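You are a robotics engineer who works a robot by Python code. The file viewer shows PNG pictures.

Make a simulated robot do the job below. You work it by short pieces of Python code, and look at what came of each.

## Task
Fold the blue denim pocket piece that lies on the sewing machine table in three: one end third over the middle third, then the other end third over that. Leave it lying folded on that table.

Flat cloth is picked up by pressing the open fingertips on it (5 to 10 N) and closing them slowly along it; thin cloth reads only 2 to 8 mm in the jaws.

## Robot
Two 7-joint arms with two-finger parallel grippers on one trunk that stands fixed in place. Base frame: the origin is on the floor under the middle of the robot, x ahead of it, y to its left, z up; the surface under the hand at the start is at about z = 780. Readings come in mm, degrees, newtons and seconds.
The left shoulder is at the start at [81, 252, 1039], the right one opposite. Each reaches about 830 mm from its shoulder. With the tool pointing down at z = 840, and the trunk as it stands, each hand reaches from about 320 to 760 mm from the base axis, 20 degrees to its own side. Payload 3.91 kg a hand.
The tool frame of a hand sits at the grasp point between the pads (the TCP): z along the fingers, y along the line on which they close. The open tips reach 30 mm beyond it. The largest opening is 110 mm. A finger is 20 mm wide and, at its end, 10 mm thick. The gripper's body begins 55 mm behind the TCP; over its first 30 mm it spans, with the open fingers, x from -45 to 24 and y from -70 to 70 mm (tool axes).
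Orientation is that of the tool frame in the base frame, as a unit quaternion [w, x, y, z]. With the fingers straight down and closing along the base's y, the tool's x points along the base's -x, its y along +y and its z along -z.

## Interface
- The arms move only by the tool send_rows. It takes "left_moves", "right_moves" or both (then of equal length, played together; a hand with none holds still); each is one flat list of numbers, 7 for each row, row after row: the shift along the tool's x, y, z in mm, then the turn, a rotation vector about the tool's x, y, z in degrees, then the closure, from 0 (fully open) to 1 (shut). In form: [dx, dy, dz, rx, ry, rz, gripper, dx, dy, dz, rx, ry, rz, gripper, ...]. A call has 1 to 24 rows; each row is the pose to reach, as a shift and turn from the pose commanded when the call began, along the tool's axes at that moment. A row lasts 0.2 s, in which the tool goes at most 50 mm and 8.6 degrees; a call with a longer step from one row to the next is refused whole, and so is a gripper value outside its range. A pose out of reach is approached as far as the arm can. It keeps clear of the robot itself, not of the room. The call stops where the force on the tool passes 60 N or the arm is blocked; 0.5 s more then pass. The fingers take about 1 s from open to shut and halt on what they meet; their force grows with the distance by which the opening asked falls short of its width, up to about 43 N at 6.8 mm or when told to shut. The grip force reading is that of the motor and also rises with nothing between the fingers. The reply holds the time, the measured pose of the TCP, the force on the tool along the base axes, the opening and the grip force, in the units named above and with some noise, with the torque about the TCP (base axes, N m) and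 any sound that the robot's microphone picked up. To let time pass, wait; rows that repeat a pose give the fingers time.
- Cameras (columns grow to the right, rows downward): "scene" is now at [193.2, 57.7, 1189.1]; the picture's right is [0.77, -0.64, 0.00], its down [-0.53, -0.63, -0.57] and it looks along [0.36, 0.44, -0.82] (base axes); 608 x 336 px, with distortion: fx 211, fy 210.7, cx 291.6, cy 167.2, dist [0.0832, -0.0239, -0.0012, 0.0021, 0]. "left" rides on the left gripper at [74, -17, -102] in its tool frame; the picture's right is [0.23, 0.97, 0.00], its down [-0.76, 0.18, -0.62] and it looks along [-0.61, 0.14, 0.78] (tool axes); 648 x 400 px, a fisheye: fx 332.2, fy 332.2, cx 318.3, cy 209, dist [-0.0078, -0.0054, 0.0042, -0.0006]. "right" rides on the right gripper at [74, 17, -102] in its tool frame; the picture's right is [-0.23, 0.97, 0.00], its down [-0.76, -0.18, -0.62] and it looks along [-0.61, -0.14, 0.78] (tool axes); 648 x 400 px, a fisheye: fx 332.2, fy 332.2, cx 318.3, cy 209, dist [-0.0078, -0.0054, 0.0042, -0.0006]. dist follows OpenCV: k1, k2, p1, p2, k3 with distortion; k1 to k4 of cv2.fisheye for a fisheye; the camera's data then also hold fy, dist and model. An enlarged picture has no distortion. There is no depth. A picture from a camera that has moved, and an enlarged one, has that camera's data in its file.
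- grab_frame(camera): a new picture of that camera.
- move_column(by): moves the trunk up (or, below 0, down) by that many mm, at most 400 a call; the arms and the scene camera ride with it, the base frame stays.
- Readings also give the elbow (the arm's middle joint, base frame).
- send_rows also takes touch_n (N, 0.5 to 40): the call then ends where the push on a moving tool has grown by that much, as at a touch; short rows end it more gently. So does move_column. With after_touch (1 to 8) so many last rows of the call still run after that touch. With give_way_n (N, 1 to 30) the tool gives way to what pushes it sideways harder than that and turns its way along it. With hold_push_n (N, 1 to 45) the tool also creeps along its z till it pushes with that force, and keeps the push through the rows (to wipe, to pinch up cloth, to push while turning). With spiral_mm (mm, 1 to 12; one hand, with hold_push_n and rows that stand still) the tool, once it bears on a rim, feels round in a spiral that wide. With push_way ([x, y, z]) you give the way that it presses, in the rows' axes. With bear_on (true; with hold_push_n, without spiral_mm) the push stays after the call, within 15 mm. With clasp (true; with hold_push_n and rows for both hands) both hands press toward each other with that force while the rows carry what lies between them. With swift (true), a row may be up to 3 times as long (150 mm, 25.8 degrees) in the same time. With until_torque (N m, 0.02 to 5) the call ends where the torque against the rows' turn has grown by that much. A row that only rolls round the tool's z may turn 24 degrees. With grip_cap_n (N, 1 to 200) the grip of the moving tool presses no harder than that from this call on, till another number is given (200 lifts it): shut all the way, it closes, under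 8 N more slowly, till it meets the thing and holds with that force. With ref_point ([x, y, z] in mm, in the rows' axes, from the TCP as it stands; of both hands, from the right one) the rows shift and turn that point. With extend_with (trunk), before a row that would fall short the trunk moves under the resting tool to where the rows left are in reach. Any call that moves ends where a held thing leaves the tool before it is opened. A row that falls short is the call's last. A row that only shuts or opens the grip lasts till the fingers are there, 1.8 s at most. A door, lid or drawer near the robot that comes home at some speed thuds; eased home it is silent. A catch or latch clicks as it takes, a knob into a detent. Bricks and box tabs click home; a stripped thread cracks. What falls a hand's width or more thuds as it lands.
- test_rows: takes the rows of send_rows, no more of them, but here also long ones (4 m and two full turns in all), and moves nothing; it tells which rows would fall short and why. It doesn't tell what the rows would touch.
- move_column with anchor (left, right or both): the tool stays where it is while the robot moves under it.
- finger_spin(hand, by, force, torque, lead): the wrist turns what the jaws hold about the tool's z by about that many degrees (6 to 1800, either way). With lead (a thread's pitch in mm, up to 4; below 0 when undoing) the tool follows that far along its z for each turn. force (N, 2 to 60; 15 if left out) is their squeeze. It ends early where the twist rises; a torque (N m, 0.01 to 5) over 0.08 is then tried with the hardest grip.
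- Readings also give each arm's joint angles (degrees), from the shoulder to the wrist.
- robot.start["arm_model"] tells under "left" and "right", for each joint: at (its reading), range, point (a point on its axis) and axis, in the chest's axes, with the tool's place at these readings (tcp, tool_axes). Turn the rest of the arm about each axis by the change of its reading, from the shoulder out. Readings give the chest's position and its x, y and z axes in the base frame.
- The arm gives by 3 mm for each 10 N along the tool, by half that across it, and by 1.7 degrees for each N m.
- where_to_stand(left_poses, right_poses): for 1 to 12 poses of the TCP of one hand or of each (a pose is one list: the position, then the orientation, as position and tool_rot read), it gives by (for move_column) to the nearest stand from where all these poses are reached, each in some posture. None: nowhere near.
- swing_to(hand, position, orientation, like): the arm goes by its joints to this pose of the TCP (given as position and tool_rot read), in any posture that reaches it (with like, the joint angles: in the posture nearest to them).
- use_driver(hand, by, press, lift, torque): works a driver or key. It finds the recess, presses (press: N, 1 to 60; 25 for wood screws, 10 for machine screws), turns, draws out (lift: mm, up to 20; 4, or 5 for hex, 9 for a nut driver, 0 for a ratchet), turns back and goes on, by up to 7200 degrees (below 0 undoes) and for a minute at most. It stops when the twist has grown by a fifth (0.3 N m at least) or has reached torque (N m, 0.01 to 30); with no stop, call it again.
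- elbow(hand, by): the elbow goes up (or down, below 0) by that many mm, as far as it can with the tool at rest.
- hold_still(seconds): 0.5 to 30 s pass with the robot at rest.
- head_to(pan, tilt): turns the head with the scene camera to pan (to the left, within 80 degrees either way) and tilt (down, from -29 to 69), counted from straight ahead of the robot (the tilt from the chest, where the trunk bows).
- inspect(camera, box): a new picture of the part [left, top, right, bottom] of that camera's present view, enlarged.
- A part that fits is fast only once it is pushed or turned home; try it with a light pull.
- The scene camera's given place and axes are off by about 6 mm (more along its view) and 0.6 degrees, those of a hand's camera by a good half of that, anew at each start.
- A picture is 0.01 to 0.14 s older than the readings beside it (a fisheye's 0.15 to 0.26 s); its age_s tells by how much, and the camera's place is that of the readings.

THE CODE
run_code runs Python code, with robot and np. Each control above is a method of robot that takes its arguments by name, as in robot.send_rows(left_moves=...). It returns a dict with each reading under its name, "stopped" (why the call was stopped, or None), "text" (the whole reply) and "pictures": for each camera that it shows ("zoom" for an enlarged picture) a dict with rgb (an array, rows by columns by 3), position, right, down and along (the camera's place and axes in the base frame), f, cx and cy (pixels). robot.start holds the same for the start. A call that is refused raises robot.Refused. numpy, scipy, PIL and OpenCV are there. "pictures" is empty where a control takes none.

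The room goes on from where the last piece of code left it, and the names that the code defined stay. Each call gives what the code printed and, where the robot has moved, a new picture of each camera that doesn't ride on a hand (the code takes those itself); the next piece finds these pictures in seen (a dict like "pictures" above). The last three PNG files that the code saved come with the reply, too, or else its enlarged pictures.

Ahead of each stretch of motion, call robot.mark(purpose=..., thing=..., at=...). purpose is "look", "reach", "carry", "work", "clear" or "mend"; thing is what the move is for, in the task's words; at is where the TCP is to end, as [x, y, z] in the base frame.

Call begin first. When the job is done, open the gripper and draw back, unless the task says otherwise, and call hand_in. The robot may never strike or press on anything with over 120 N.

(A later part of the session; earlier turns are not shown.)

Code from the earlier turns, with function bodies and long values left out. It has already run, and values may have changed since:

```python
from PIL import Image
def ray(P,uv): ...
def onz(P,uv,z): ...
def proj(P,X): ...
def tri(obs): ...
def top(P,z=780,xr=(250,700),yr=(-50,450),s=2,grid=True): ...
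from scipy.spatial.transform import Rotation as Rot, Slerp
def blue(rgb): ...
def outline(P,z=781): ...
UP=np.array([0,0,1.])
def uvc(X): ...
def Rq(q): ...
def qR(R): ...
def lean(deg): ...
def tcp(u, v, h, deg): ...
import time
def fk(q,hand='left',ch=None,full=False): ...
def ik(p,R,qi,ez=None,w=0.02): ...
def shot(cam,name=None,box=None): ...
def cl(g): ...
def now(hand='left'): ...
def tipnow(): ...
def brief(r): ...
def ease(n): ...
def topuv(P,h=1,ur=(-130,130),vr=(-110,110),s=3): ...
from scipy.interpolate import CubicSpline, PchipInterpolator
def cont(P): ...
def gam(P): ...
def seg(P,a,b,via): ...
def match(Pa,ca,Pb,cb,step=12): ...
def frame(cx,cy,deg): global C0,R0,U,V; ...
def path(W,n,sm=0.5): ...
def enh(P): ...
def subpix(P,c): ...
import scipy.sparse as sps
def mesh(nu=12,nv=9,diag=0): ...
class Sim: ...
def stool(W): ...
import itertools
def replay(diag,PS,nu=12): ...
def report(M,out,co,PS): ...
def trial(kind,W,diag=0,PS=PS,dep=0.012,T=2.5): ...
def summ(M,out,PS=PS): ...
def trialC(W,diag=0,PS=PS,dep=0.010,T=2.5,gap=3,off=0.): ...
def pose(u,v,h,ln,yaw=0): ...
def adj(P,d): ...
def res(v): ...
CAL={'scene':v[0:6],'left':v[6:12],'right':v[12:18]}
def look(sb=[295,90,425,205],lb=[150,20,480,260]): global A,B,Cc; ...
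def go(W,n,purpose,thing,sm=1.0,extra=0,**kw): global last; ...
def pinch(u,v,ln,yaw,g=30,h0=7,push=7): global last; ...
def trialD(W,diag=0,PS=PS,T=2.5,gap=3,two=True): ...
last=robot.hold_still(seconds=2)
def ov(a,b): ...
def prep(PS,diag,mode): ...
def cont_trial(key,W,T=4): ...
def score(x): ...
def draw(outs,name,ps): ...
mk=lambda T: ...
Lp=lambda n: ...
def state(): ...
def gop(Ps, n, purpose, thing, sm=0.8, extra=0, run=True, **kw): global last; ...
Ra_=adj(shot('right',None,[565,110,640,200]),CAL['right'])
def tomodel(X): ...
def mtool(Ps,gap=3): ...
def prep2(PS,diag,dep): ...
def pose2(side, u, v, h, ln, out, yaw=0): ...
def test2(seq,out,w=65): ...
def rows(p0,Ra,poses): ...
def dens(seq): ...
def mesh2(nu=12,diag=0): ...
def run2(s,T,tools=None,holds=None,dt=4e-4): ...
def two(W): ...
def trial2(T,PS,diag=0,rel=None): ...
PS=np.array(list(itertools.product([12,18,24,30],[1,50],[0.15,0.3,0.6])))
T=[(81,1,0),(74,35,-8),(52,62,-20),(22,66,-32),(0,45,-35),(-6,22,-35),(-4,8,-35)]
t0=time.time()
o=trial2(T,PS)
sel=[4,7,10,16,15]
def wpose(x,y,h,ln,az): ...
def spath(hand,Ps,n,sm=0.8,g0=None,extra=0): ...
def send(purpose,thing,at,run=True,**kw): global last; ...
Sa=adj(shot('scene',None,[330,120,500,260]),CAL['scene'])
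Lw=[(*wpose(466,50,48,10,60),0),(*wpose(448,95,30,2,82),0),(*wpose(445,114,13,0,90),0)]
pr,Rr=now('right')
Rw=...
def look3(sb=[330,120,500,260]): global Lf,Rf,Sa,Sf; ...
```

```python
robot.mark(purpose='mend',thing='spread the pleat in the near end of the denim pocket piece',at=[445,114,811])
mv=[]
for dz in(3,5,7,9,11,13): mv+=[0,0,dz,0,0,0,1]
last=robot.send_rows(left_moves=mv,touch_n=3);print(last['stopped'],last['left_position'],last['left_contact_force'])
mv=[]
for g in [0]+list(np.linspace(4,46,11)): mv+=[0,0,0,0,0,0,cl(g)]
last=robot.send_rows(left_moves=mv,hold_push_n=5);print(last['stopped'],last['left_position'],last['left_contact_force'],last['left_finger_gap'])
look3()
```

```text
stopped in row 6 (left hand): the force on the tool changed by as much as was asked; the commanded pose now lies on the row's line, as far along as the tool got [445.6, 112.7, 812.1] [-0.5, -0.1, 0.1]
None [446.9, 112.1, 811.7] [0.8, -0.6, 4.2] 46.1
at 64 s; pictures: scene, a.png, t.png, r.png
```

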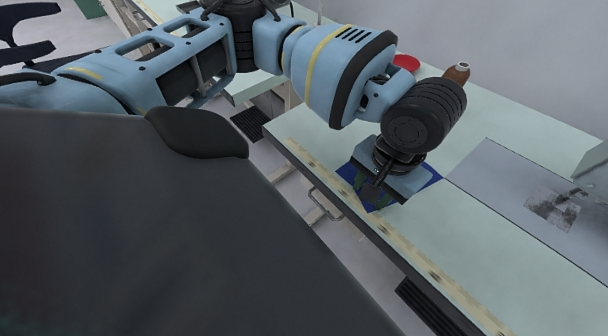

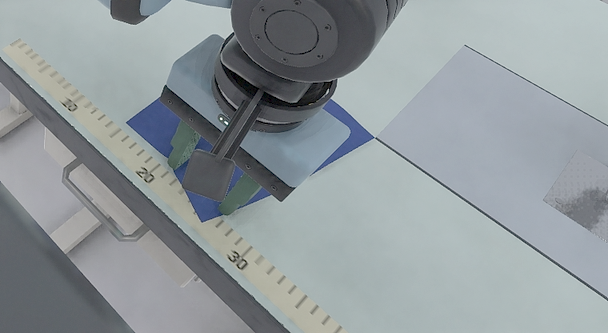

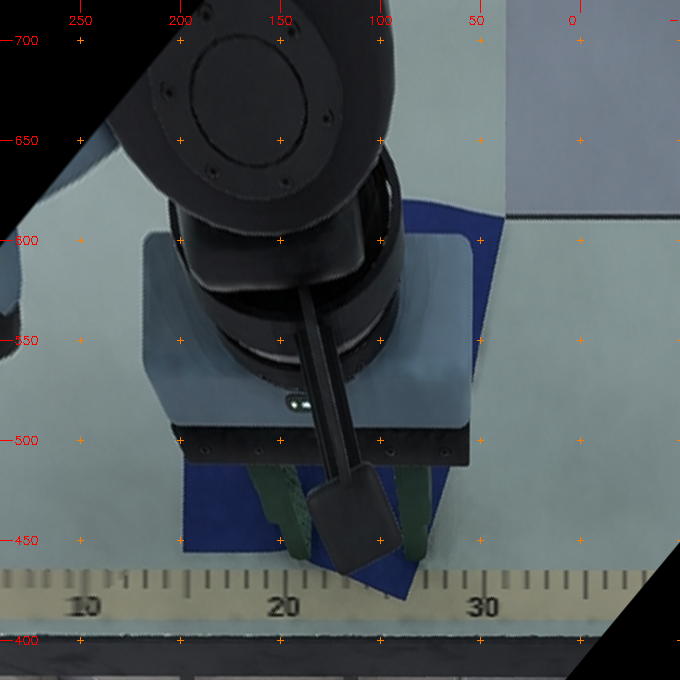

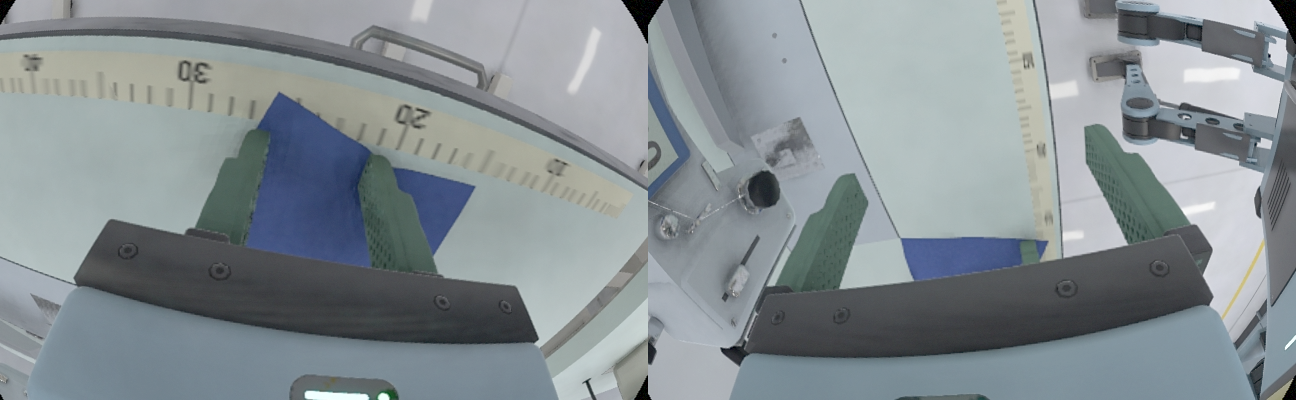

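```python
Lw=[(*wpose(447,113,25,0,90),48),(*wpose(455,128,55,0,90),60)]
send('mend','lift off the denim pocket piece',Lw[-1][0],left_moves=spath('left',Lw,5,1,g0=46,extra=1))
look3();Image.fromarray(gam(shot('left',None,[170,0,480,220]))).save('a.png')
```

```text
None 65.1
left tip [453.7 131.8 832.1] F [-0.1, 0.0, 0.5] gap 59.9 0.0 [123.3, 36.6, -87.4, 115.4, 91.0, -92.1, 78.9]
right tip [ 472.2 -152.2  960.5] F [-0.5, 0.2, 0.1] gap 109.9 0.1 [155.9, 36.0, -106.0, 107.2, -64.0, 86.5, 156.7]
at 65 s; pictures: scene, t.png, r.png, a.png
```

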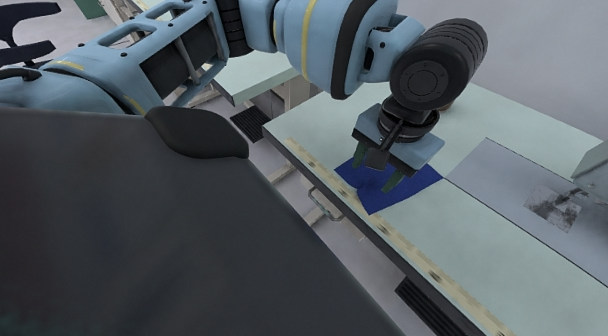

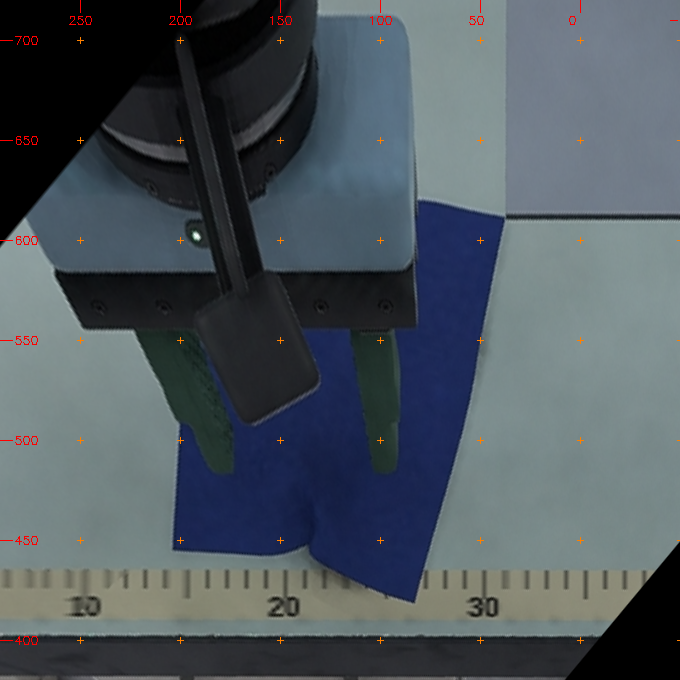

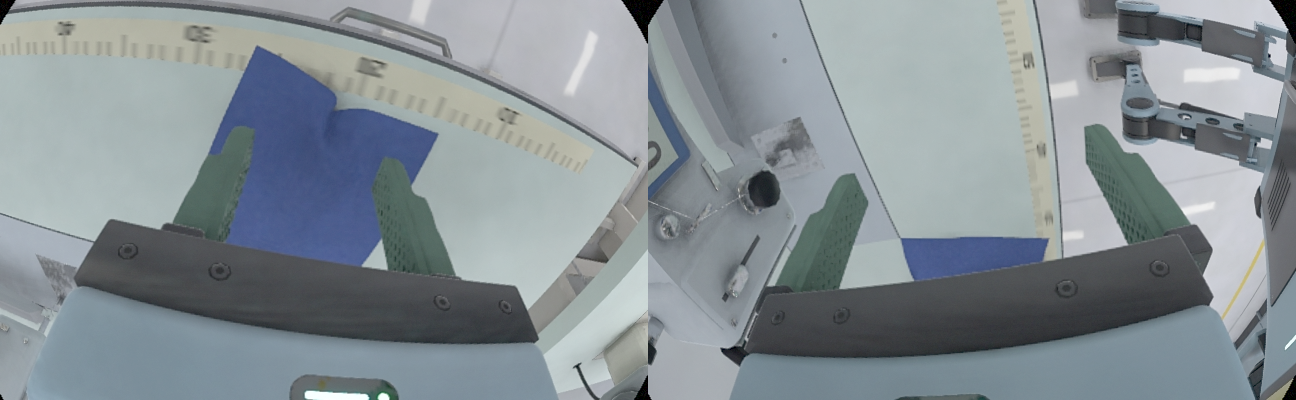

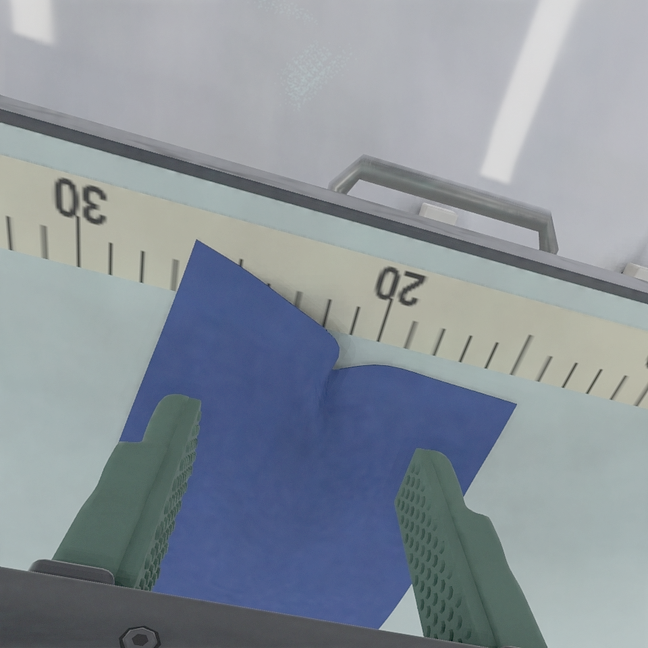

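```python
def spread(x,y,az,g0,g1,thing,push=8):
    global last
    robot.mark(purpose='mend',thing=thing,at=[x,y,811.])
    mv=rows(*now(),[(*wpose(x,y,h,0,az),cl(g0)) for h in np.arange(tipz()-2,-6,-2.)])
    last=robot.send_rows(left_moves=mv,touch_n=3);print(last['stopped'],last['left_position'],last['left_contact_force'])
    mv=[]
    for g in [g0]*2+list(np.linspace(g0,g1,9)[1:]): mv+=[0,0,0,0,0,0,cl(g)]
    last=robot.send_rows(left_moves=mv,hold_push_n=push);print(last['stopped'],last['left_position'],last['left_contact_force'],last['left_moment'],last['left_finger_gap'],last['left_grip_force'])
def tipz(h='left'): p,R=now(h);return (p+30*R.as_matrix()[:,2])[2]-780
send('mend','spread the pleat in the near end of the denim pocket piece',[449,135,811],left_moves=spath('left',[(*wpose(449,135,11,0,100),60)],5,1))
spread(449,135,100,60,88,'spread the pleat in the near end of the denim pocket piece')
look3();Image.fromarray(gam(shot('left',None,[120,0,540,240]))).save('a.png')
```

```text
None 66.4
left tip [448.4 133.2 791.7] F [-0.8, 0.0, -0.5] gap 59.9 0.0 [120.0, 37.3, -90.8, 116.5, 86.4, -88.6, 69.3]
right tip [ 472.4 -152.2  960.4] F [-0.9, 0.1, -0.3] gap 109.9 0.1 [155.9, 36.0, -106.0, 107.2, -64.1, 86.5, 156.8]
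stopped in row 7 (left hand): the force on the tool changed by as much as was asked; the commanded pose now lies on the row's line, as far along as the tool got [450.1, 134.1, 811.2] [0.0, -0.7, 1.0]
None [449.8, 134.3, 812.1] [-1.0, -1.3, 6.8] [0.03, 0.02, 0.01] 87.5 0.0
at 71 s; pictures: scene, t.png, r.png, a.png
```

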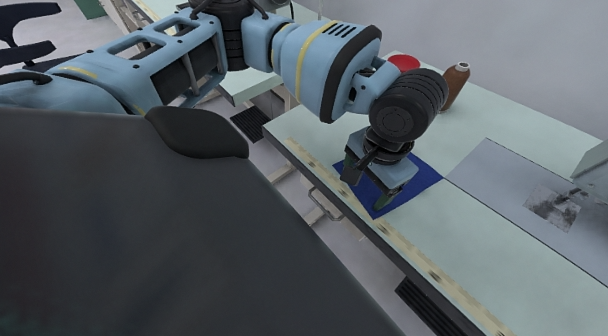

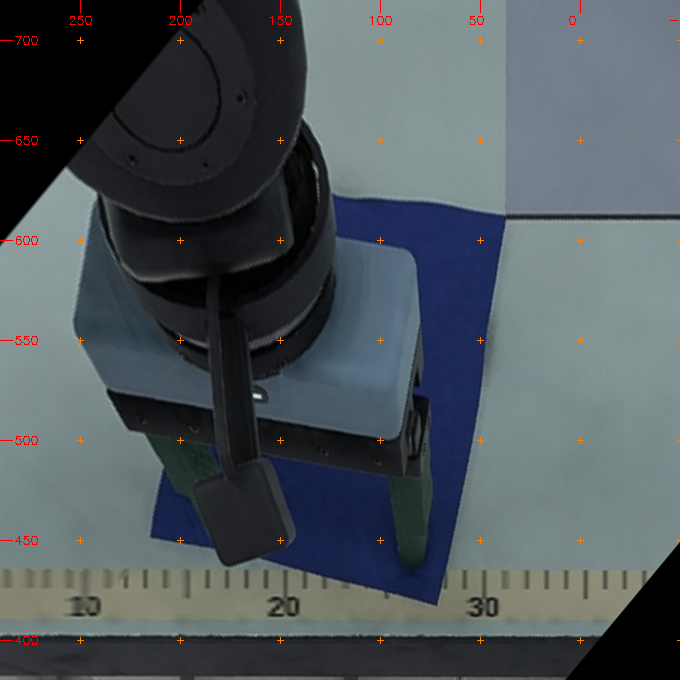

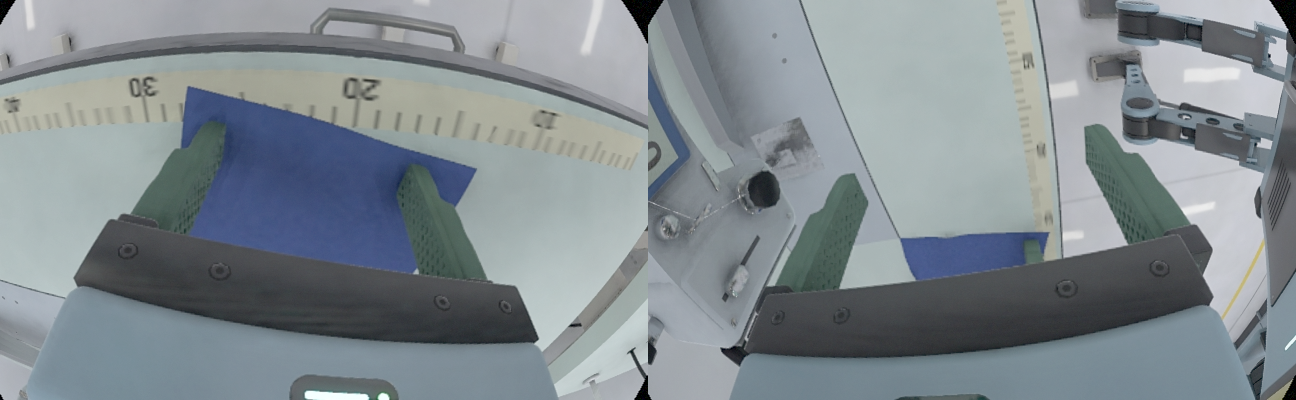

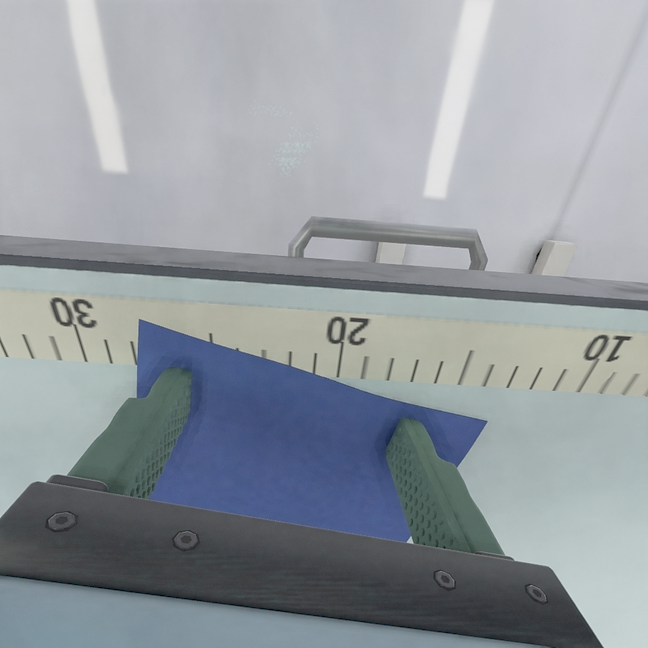

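```python
Lw=[(*wpose(455,133,22,0,100),86),(*wpose(530,118,42,0,100),70),(*wpose(606,102,28,0,100),62)]
send('mend','spread the ruck in the far end of the denim pocket piece',[606,102,811],left_moves=spath('left',Lw,10,1,g0=87.5,extra=1))
look3();La=adj(shot('left',None,[140,0,500,260]),CAL['left']);Image.fromarray(gam(La)).save('a.png')
Image.fromarray(np.hstack([top(Sa,xr=(380,720),yr=(-50,290),s=2),top(Lf,xr=(380,720),yr=(-50,290),s=2)])).save('t.png')
```

```text
None 73.3
left tip [605.  102.8 802.9] F [0.7, 0.8, 0.5] gap 62.6 0.1 [120.9, 19.5, -88.8, 74.1, 87.7, -90.0, 44.6]
right tip [ 472.3 -152.2  960.4] F [-0.3, -0.2, 0.4] gap 109.9 0.1 [155.8, 36.0, -106.0, 107.2, -64.1, 86.4, 156.8]
at 73 s; pictures: scene, r.png, a.png, t.png
```

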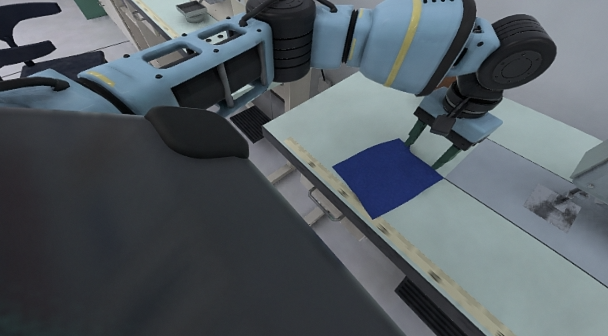

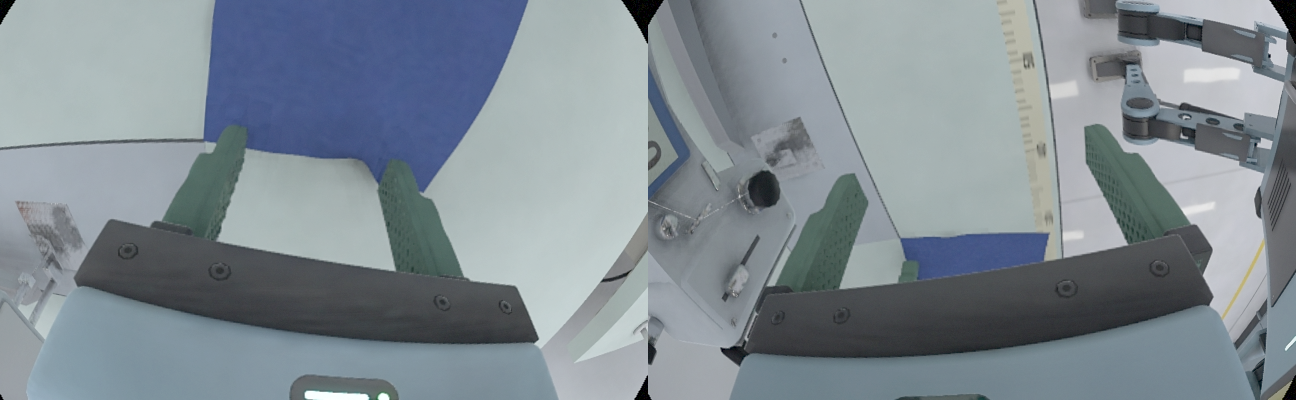

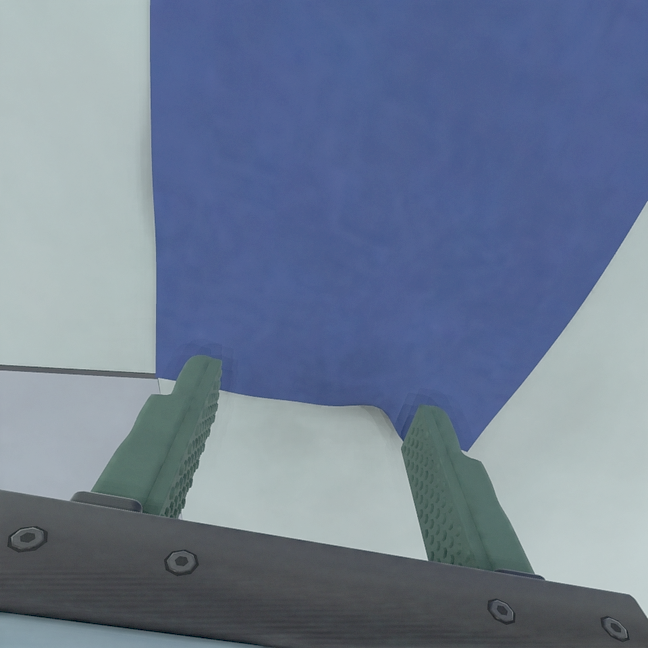

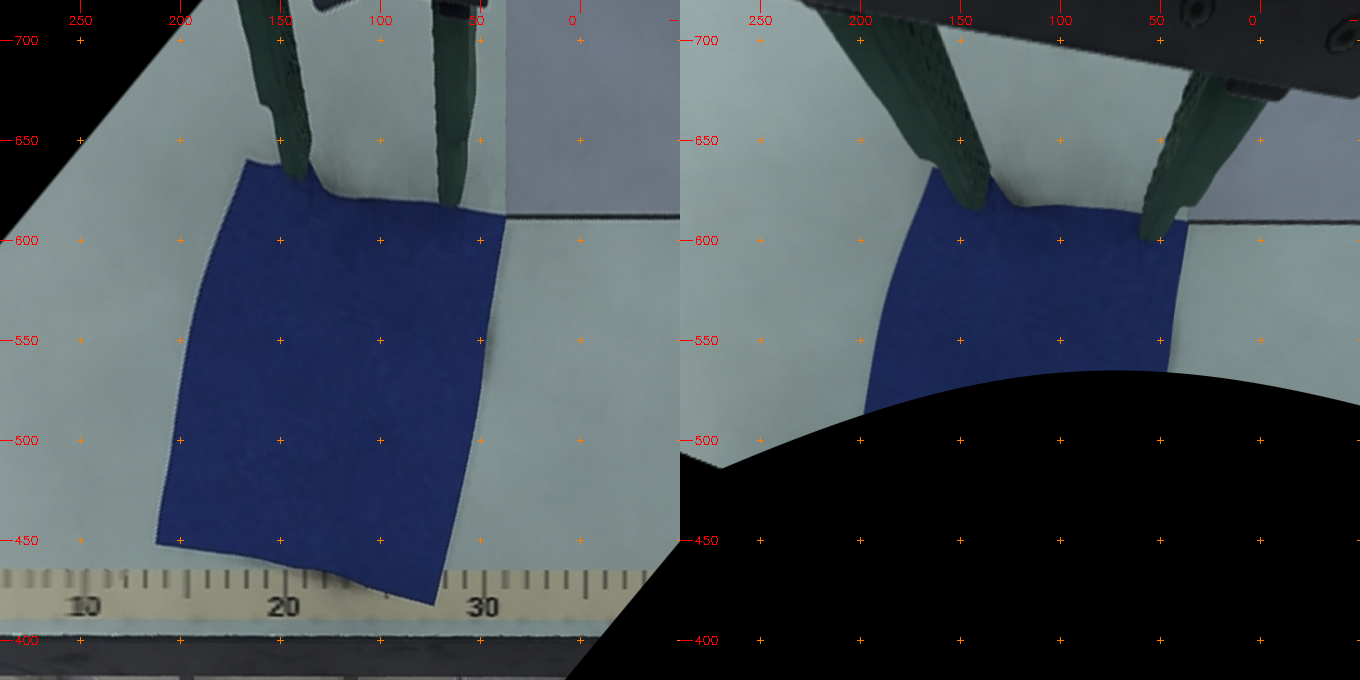

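```python
def test2(seq,w=65):
    Lp=[(np.array([540,200,900.]),Rot.from_rotvec(np.radians(-45)*UP)*now()[1],.7)]+[(*pose2(-1,u,-w,h,ln,o),.7) for u,h,ln,o in seq]
    Rp=[(np.array([472,-100,950.]),now('right')[1],.7)]+[(*pose2(1,u,w,h,ln,o),.7) for u,h,ln,o in seq]
    t=robot.test_rows(left_moves=rows(*now(),Lp),right_moves=rows(*now('right'),Rp))['text']
    return ' || '.join(l.split('degrees')[0] for l in t.split('\n'))
for fr in[(525,122,90),(525,122,96),(525,122,101),(535,125,85)]:
    frame(*fr)
    for L_,o in((35,0),(28,0),(35,12)):
        s1=[(-81,60,0,0),(-81,2,0,0),(-74,35,L_*.25,o/2),(-52,62,L_*.55,o),(-22,66,L_*.9,o),(0,45,L_,o),(4,8,L_,o),(30,35,L_,o)]
        s2=[(-a,b,-c,d) for a,b,c,d in s1]
        print(fr,L_,o,test2(dens(s1)),'###',test2(dens(s2)))
```

```text
(525, 122, 90) 35 0 right hand would fall short: row 11, 12, 13, 14, 15, 16 (row 11: the arm would meet the robot's body; short by 15.0 mm and 2.0  ### every row is in reach
(525, 122, 90) 28 0 right hand would fall short: row 12, 15, 16 (row 12: the arm would meet the robot's body; short by 8.0 mm and 1.0  ### every row is in reach
(525, 122, 90) 35 12 right hand would fall short: row 15, 16 (row 15: the arm would meet the robot's body; short by 7.0 mm and 0.0  ### every row is in reach
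(525, 122, 96) 35 0 right hand would fall short: row 4, 11, 12, 13, 14, 15, 16 (row 4: the arm would meet the robot's body; short by 6.0 mm and 0.0  ### right hand would fall short: row 16 (row 16: joint 6, 7 at its end (1 is at the shoulder); short by 16.0 mm and 0.0 
(525, 122, 96) 28 0 right hand would fall short: row 4, 15, 16 (row 4: the arm would meet the robot's body; short by 6.0 mm and 0.0  ### right hand would fall short: row 16 (row 16: joint 6, 7 at its end (1 is at the shoulder); short by 15.0 mm and 0.0 
(525, 122, 96) 35 12 right hand would fall short: row 4 (row 4: the arm would meet the robot's body; short by 6.0 mm and 0.0  ### every row is in reach
(525, 122, 101) 35 0 right hand would fall short: row 3, 4, 15, 16 (row 3: the arm would meet the robot's body; short by 24.0 mm and 0.0  ### right hand would fall short: row 10, 11, 12, 13, 15, 16 (row 10: joint 6, 7 at its end (1 is at the shoulder); short by 8.0 mm and 2.0 
(525, 122, 101) 28 0 right hand would fall short: row 3, 4, 5 (row 3: the arm would meet the robot's body; short by 24.0 mm and 0.0  ### right hand would fall short: row 10, 11, 12, 13, 15, 16 (row 10: joint 6, 7 at its end (1 is at the shoulder); short by 4.0 mm and 1.0 
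(525, 122, 101) 35 12 right hand would fall short: row 3, 4 (row 3: the arm would meet the robot's body; short by 24.0 mm and 0.0  ### every row is in reach
(535, 125, 85) 35 0 right hand would fall short: row 10, 11, 12, 13, 14, 15, 16 (row 10: the arm would meet the robot's body; short by 8.0 mm and 3.0  ### every row is in reach
(535, 125, 85) 28 0 right hand would fall short: row 11, 12, 13, 14, 15, 16 (row 11: the arm would meet the robot's body; short by 10.0 mm and 1.0  ### every row is in reach
(535, 125, 85) 35 12 right hand would fall short: row 12, 13, 14, 15, 16 (row 12: the arm would meet the robot's body; short by 13.0 mm and 1.0  ### every row is in reach
at 73 s; pictures: scene
```

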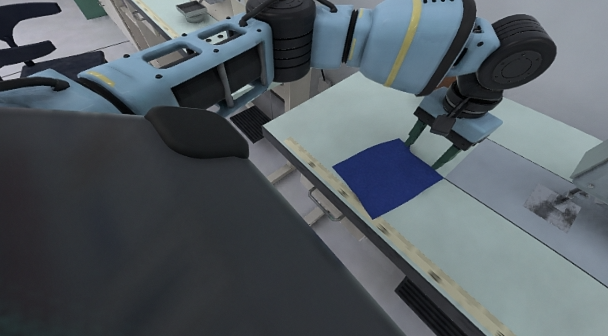

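```python
TH='spread the ruck in the far end of the denim pocket piece and square it'
send('mend',TH,[615,110,811],left_moves=spath('left',[(*wpose(615,110,12,0,104),76)],4,1,g0=62.6))
mv=rows(*now(),[(*wpose(615,110,h,0,104),cl(76)) for h in np.arange(8,-8,-2.)])
last=robot.send_rows(left_moves=mv,touch_n=3);print(last['stopped'],last['left_position'],last['left_contact_force'])
p0,Ra=now();ps=[(p0,Ra,cl(76))]*2
for t in np.linspace(0,1,11)[1:]:
    ps.append((p0+t*np.array([-1,17,0]),Rot.from_rotvec(np.radians(11*t)*UP)*Ra,cl(76+26*t)))
last=robot.send_rows(left_moves=rows(p0,Ra,ps+[ps[-1]]),hold_push_n=8);print(last['stopped'],last['left_position'],last['left_contact_force'],last['left_moment'],last['left_finger_gap'])
look3();La=adj(shot('left',None,[100,0,540,260]),CAL['left']);Image.fromarray(gam(La)).save('a.png')
Image.fromarray(np.hstack([top(Sa,xr=(380,720),yr=(-50,290),s=2),top(Lf,xr=(380,720),yr=(-50,290),s=2)])).save('t.png')
```

```text
None 74.9
left tip [615.9 110.2 792.7] F [-0.1, 0.7, 0.4] gap 75.7 0.1 [119.8, 19.5, -88.9, 71.7, 86.7, -88.6, 38.3]
right tip [ 472.4 -152.3  960.4] F [0.1, 0.1, 0.2] gap 109.9 0.0 [155.8, 36.0, -106.0, 107.2, -64.1, 86.4, 156.8]
stopped in row 6 (left hand): the force on the tool changed by as much as was asked; the commanded pose now lies on the row's line, as far along as the tool got [614.4, 109.0, 811.5] [0.5, 1.1, 1.2]
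None [614.4, 126.2, 811.6] [-1.0, -1.4, 7.9] [-0.02, 0.0, 0.0] 101.4
at 79 s; pictures: scene, r.png, a.png, t.png
```

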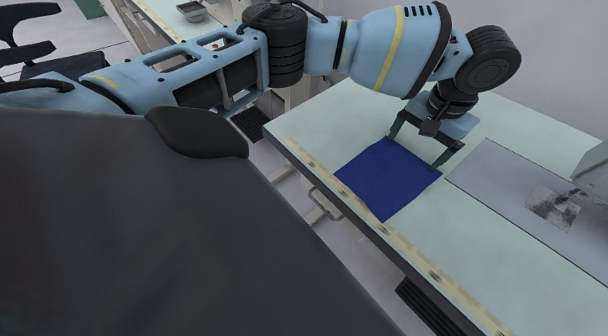

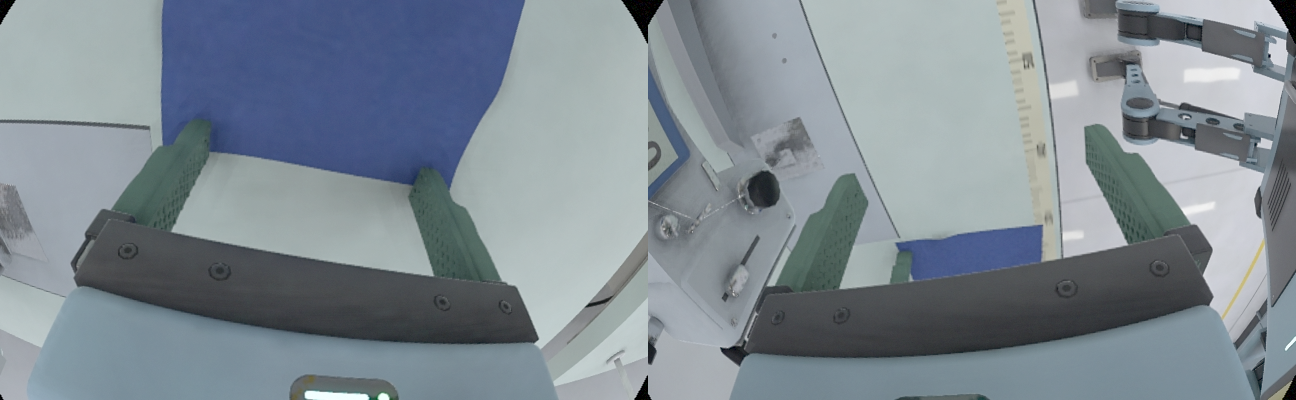

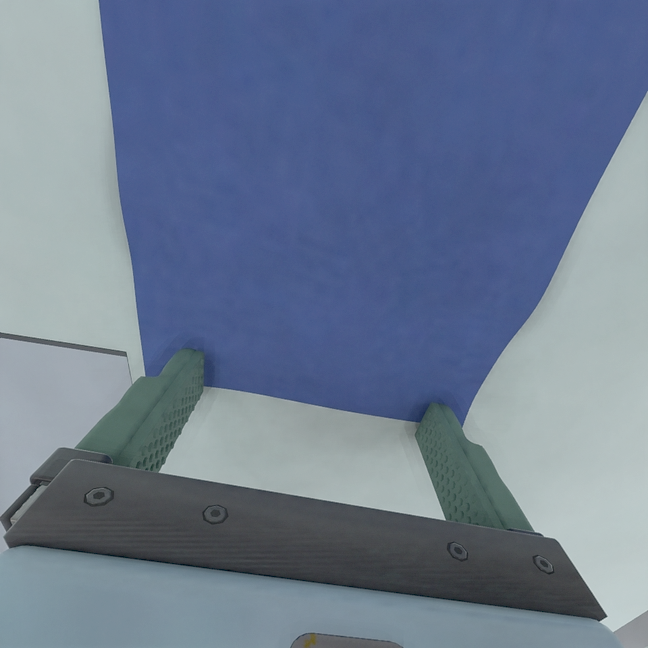

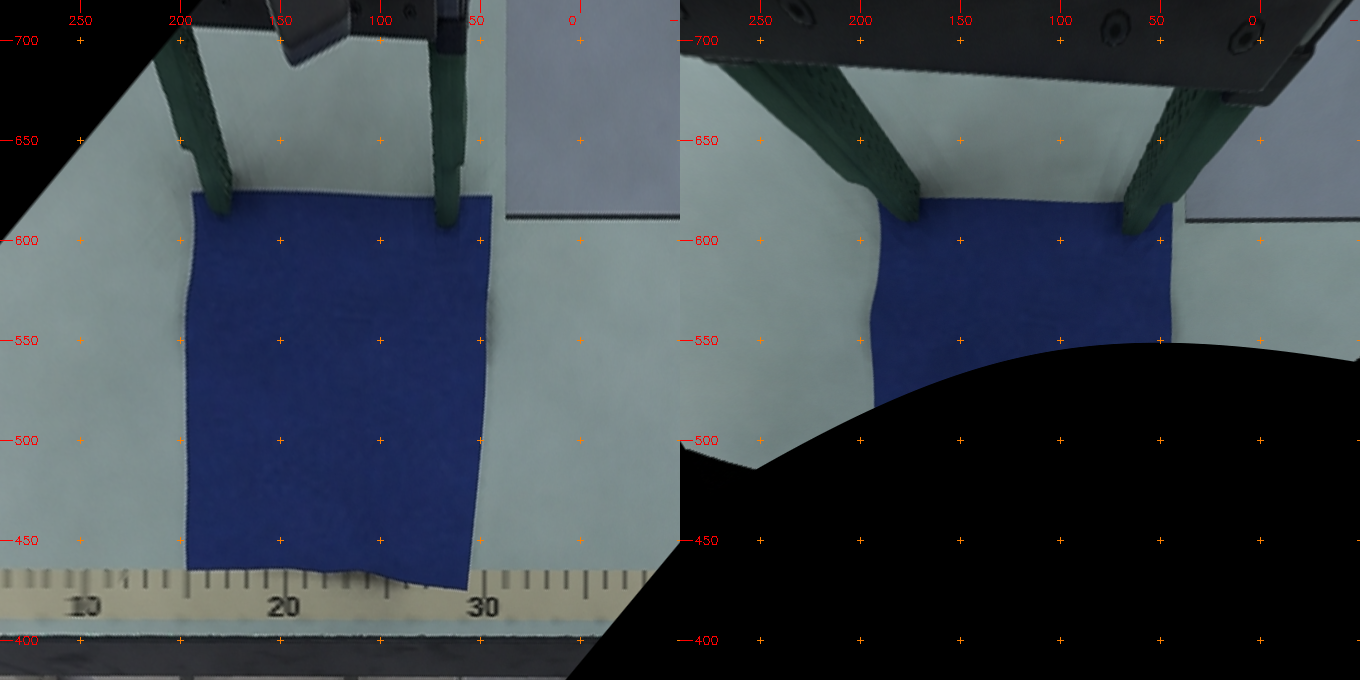

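```python
frame(526,121,92)
Lw=[(*pose2(-1,86,-12,20,0,0,84),96),(*pose2(-1,80,-50,30,0,0,40),55),(*pose2(-1,74,-66,20,0,0,4),32),(*pose2(-1,73.5,-66.5,12,0,0),30)]
Rw=[(*pose2(1,-35,160,125,0,0),80),(*pose2(1,10,85,70,0,0),45),(*pose2(1,62,66,28,0,0),32),(*pose2(1,73.5,64.5,12,0,0),30)]
send('reach','the two far corners of the denim pocket piece',Lw[-1][0],left_moves=spath('left',Lw,18,1,g0=101.4,extra=2),right_moves=spath('right',Rw,18,1,g0=110,extra=2))
def look4(sb=[330,120,500,260],hb=[130,0,510,260]):
    global Sa,La,Ra_
    Sa=adj(shot('scene',None,sb),CAL['scene']);La=shot('left',None,hb);Ra_=shot('right',None,hb)
    Image.fromarray(gam(Sa)).save('a.png');Image.fromarray(gam(La)).save('l.png');Image.fromarray(gam(Ra_)).save('r.png')
look4()
```

```text
Traceback (most recent call last):
  File "code65", line 5, in <module>
    send('reach','the two far corners of the denim pocket piece',Lw[-1][0],left_moves=spath('left',Lw,18,1,g0=101.4,extra=2),right_moves=spath('right',Rw,18,1,g0=110,extra=2))
    ~~~~^^^^^^^^^^^^^^^^^^^^^^^^^^^^^^^^^^^^^^^^^^^^^^^^^^^^^^^^^^^^^^^^^^^^^^^^^^^^^^^^^^^^^^^^^^^^^^^^^^^^^^^^^^^^^^^^^^^^^^^^^^^^^^^^^^^^^^^^^^^^^^^^^^^^^^^^^^^^^^^^^^^^^^^
  File "code57", line 18, in send
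    robot.mark(purpose=purpose,thing=thing,at=[float(x) for x in at]);last=robot.send_rows(**kw)
                                                                           ~~~~~~~~~~~~~~~^^^^^^
Refused: row 9 steps farther than a row can; nothing moved
at 79 s; pictures: scene
```

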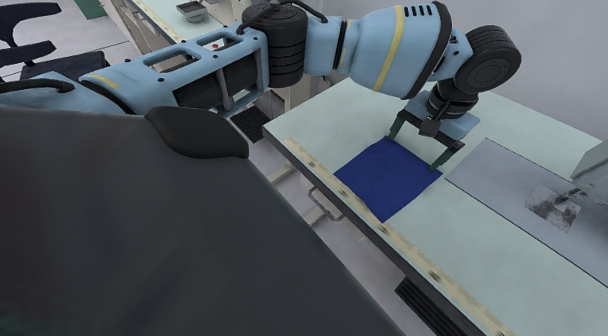

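```python
def steps(mv):
    a=np.r_[np.zeros((1,7)),np.array(mv).reshape(-1,7)];R=Rot.from_rotvec(np.radians(a[:,3:6]))
    return np.linalg.norm(np.diff(a[:,:3],axis=0),axis=1).max().round(1),np.degrees((R[:-1].inv()*R[1:]).magnitude()).max().round(1)
LM=spath('left',Lw,21,.9,g0=101.4,extra=2);RM=spath('right',Rw,21,1,g0=110,extra=2);print(steps(LM),steps(RM))
send('reach','the two far corners of the denim pocket piece',Lw[-1][0],left_moves=LM,right_moves=RM)
def look4(sb=[330,120,500,260],hb=[130,0,510,260]):
    global Sa,La,Ra_
    Sa=adj(shot('scene',None,sb),CAL['scene']);La=shot('left',None,hb);Ra_=shot('right',None,hb)
    Image.fromarray(gam(Sa)).save('a.png');Image.fromarray(gam(La)).save('l.png');Image.fromarray(gam(Ra_)).save('r.png')
look4()
```

```text
(np.float64(6.6), np.float64(7.4)) (np.float64(24.2), np.float64(0.3))
None 84.1
left tip [601.3 184.9 788.1] F [0.3, -0.4, -0.2] gap 30.3 0.1 [118.8, 31.2, -88.2, 80.7, 86.2, -88.9, -42.1]
right tip [597.9  54.1 790.6] F [0.0, 0.0, -0.5] gap 30.0 0.0 [130.0, -7.4, -110.0, 51.9, -71.7, 78.0, 148.1]
at 84 s; pictures: scene, a.png, l.png, r.png
```

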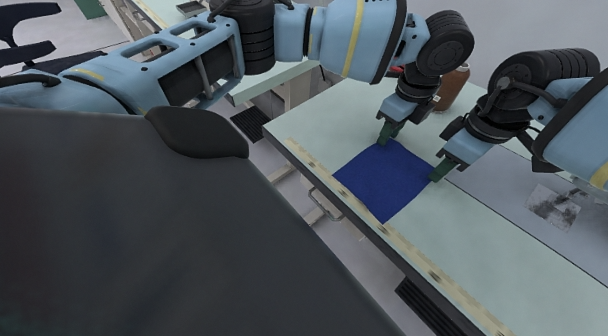

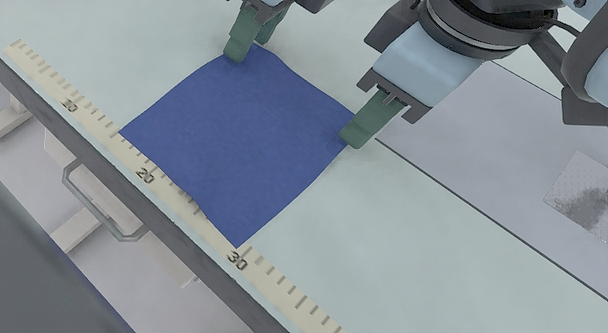

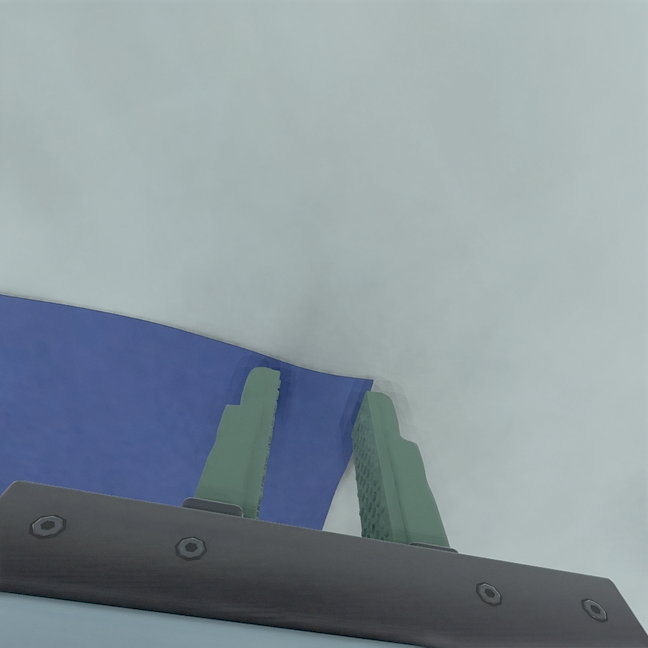

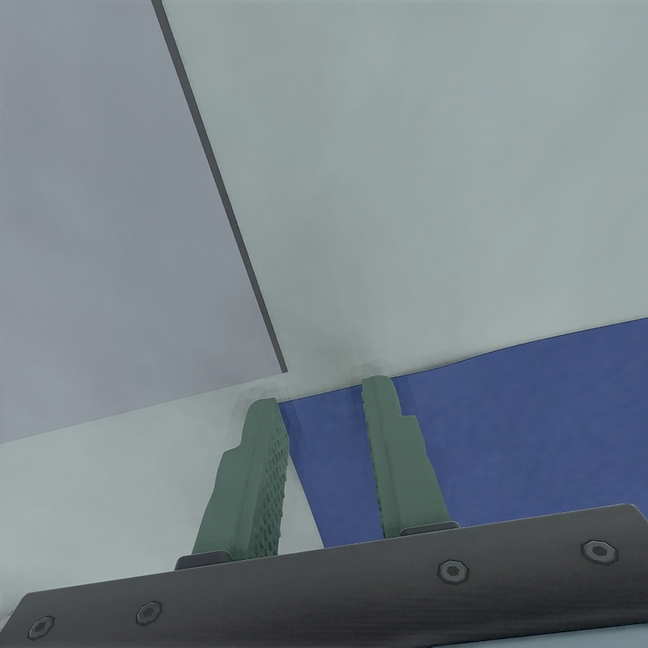

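```python
def tipuv(h): p,R=now(h);return uvc(p+30*R.as_matrix()[:,2]).round(1)
for h,P,cl_,tp in(('left',La,[(373,379),(310,372),(230,345),(354,455),(324,528)],[(369,391),(279,372)]),('right',Ra_,[(272,403),(340,388),(420,372),(292,460),(324,547)],[(275,398),(362,379)])):
    print(h,'tip',tipuv(h))
    for Q in(P,adj(P,CAL[h])):
        print('  cloth',uvc(onz(Q,cl_,781.5))[:,:2].round(1).tolist(),' tips',uvc(onz(Q,tp,780+tipuv(h)[2]))[:,:2].round(1).tolist())
Image.fromarray(gam(shot('left',None,[250,100,400,220]))).save('l.png');Image.fromarray(gam(shot('right',None,[240,100,390,220]))).save('r.png')
```

```text
left tip [ 73.  -66.5   8.1]
  cloth [[90.8, -77.6], [68.1, -74.9], [39.4, -78.3], [93.9, -43.1], [92.3, 1.9]]  tips [[89.2, -75.9], [57.3, -75.6]]
  cloth [[88.1, -77.3], [64.8, -74.4], [35.2, -77.6], [91.4, -41.9], [90.2, 4.4]]  tips [[86.5, -75.4], [53.7, -74.9]]
right tip [74.2 64.3 10.6]
  cloth [[92.3, 64.2], [65.4, 64.6], [35.5, 64.3], [92.2, 35.6], [91.3, -22.4]]  tips [[88.3, 70.8], [56.7, 71.0]]
  cloth [[94.8, 66.3], [67.8, 66.6], [37.8, 66.3], [94.9, 37.6], [94.2, -20.7]]  tips [[90.8, 72.9], [59.0, 73.1]]
at 84 s; pictures: l.png, r.png
```

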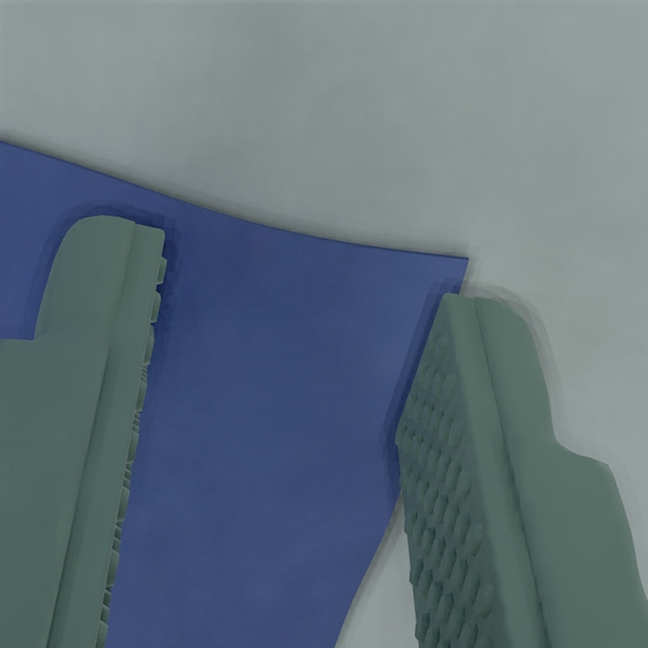

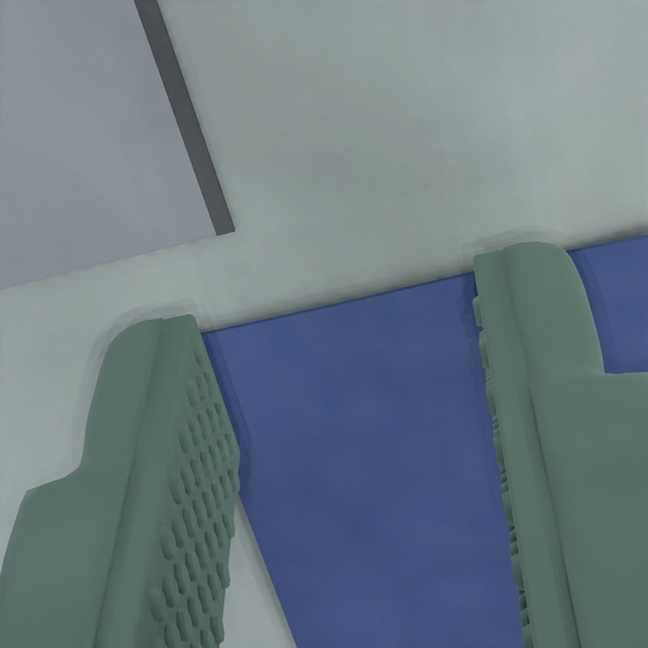

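```python
def pinch2(l,r,g=30,push=7,h0=7):
    global last
    hs=np.arange(h0,-7,-2.)
    last=robot.send_rows(left_moves=rows(*now(),[(*pose2(-1,l[0],l[1],h,0,0,l[2]),cl(g)) for h in hs]),right_moves=rows(*now('right'),[(*pose2(1,r[0],r[1],h,0,0,r[2]),cl(g)) for h in hs]),touch_n=3)
    print(last['stopped'],tipuv('left'),tipuv('right'),last['left_contact_force'],last['right_contact_force'])
    if not last['stopped']: return
    mv=[]
    for c in [cl(g)]*4+list(np.linspace(cl(g),1,11)[1:])+[1]: mv+=[0,0,0,0,0,0,float(c)]
    last=robot.send_rows(left_moves=mv,right_moves=mv,hold_push_n=push)
    for h in('left','right'):print(h,last['stopped'],tipuv(h),last[h+'_contact_force'],last[h+'_finger_gap'],last[h+'_grip_force'])
robot.mark(purpose='reach',thing='the two far corners of the denim pocket piece',at=[float(x) for x in pose2(-1,67.5,-66.5,1,0,0)[0]])
pinch2((67.5,-66.3,0),(70.5,58.8,0));look4()
```

```text
stopped in row 5 (left hand): the force on the tool changed by as much as was asked; the commanded pose now lies on the row's line, as far along as the tool got [ 67.7 -67.3   1.5] [70.4 57.9  2.4] [-0.9, -0.3, 0.3] [-0.4, -0.6, 0.2]
left None [ 67.4 -65.4   1.6] [-1.7, 0.3, 6.6] 0.1 32.8
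right None [70.8 59.   1.2] [-0.3, -0.6, 7.4] 1.8 0.0
at 95 s; pictures: scene, a.png, l.png, r.png
```

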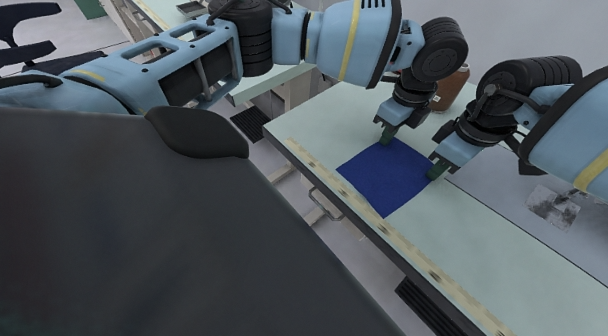

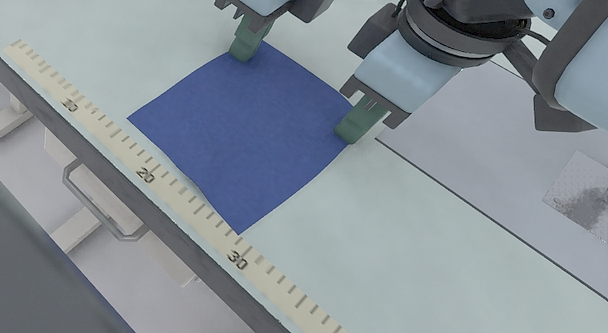

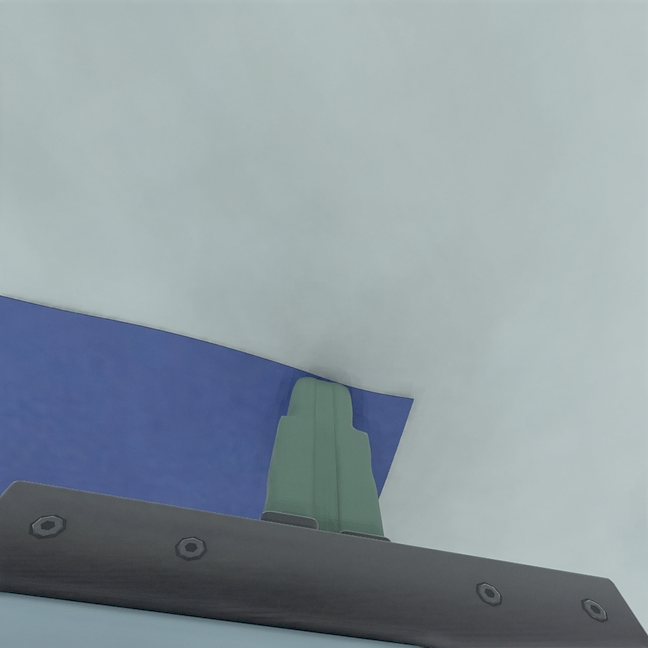

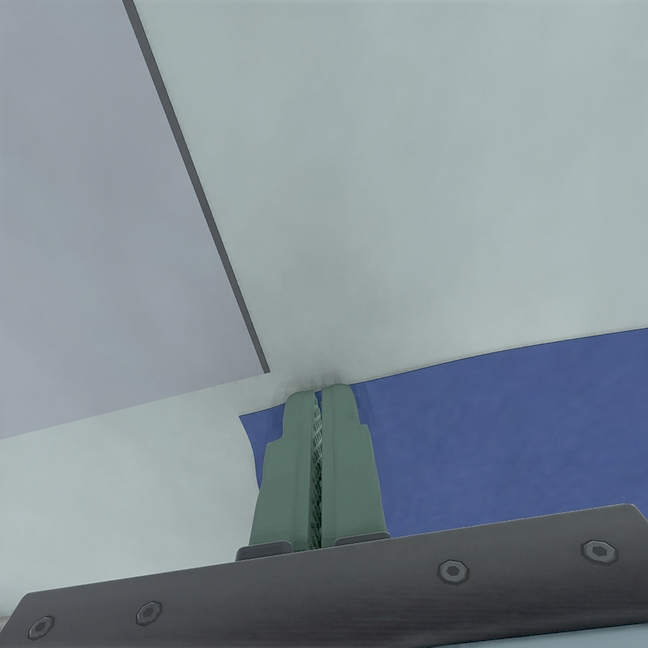

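```python
print(last['text'])
for h in('left','right'):
    M=now(h)[1].as_matrix();print(h,'y tilt deg',np.degrees(M[2,1]).round(2),'x tilt',np.degrees(M[2,0]).round(2),M[:,1].round(2))
Image.fromarray(gam(shot('left',None,[250,100,400,220]))).save('l.png');Image.fromarray(gam(shot('right',None,[240,100,390,220]))).save('r.png')
print(uvc(onz(La,[(413,399),(378,498),(230,347)],781.5)).round(1),uvc(onz(Ra_,[(239,416),(260,485),(420,368)],781.5)).round(1))
```

```text
time_s: 94.7
left_position: [595.4, 184.0, 811.6]
left_tool_rot: [0.002, 0.72, 0.694, 0.003]
left_contact_force: [-1.7, 0.3, 6.6]
left_mean force: [-0.91, 0.07, 6.76]
left_moment: [-0.05, 0.07, -0.01]
left_finger_gap: 0.1
left_grip_force: 32.8
left_joint angles: [117.9, 31.9, -88.0, 82.4, 85.1, -88.2, -41.6]
left_elbow: [377.6, 401.1, 1012.0]
right_position: [594.6, 59.7, 811.2]
right_tool_rot: [0.0, -0.695, 0.719, -0.002]
right_contact_force: [-0.3, -0.6, 7.4]
right_mean force: [-0.17, -0.18, 6.87]
right_moment: [0.01, 0.0, -0.01]
right_finger_gap: 1.8
right_grip_force: 0.0
right_joint angles: [129.0, -8.3, -110.5, 51.6, -72.4, 77.0, 148.8]
right_elbow: [402.7, -175.4, 1062.8]
left joints allow a turn about the tool's z of: [130.0, -210.0]
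right joints allow a turn about the tool's z of: [20.0, -320.0]
trunk travel left (down, up): [-302.0, 212.0]
chest position: [62.5, 0.0, 1051.8]
chest axes: [[0.8343, 0.0001, -0.5513], [0.0, 1.0, 0.0002], [0.5513, -0.0002, 0.8343]]
head pan, tilt: [50.2, 55.4]
left y tilt deg 0.4 x tilt 0.09 [ 1.   -0.04  0.01]
right y tilt deg -0.16 x tilt 0.16 [-1.    0.03 -0.  ]
[[100.5 -73.7   1.5]
 [103.2 -24.7   1.5]
 [ 34.8 -78.7   1.5]] [[ 99.9  60.5   1.5]
 [103.   26.6   1.5]
 [ 33.4  64.8   1.5]]
at 95 s; pictures: l.png, r.png
```

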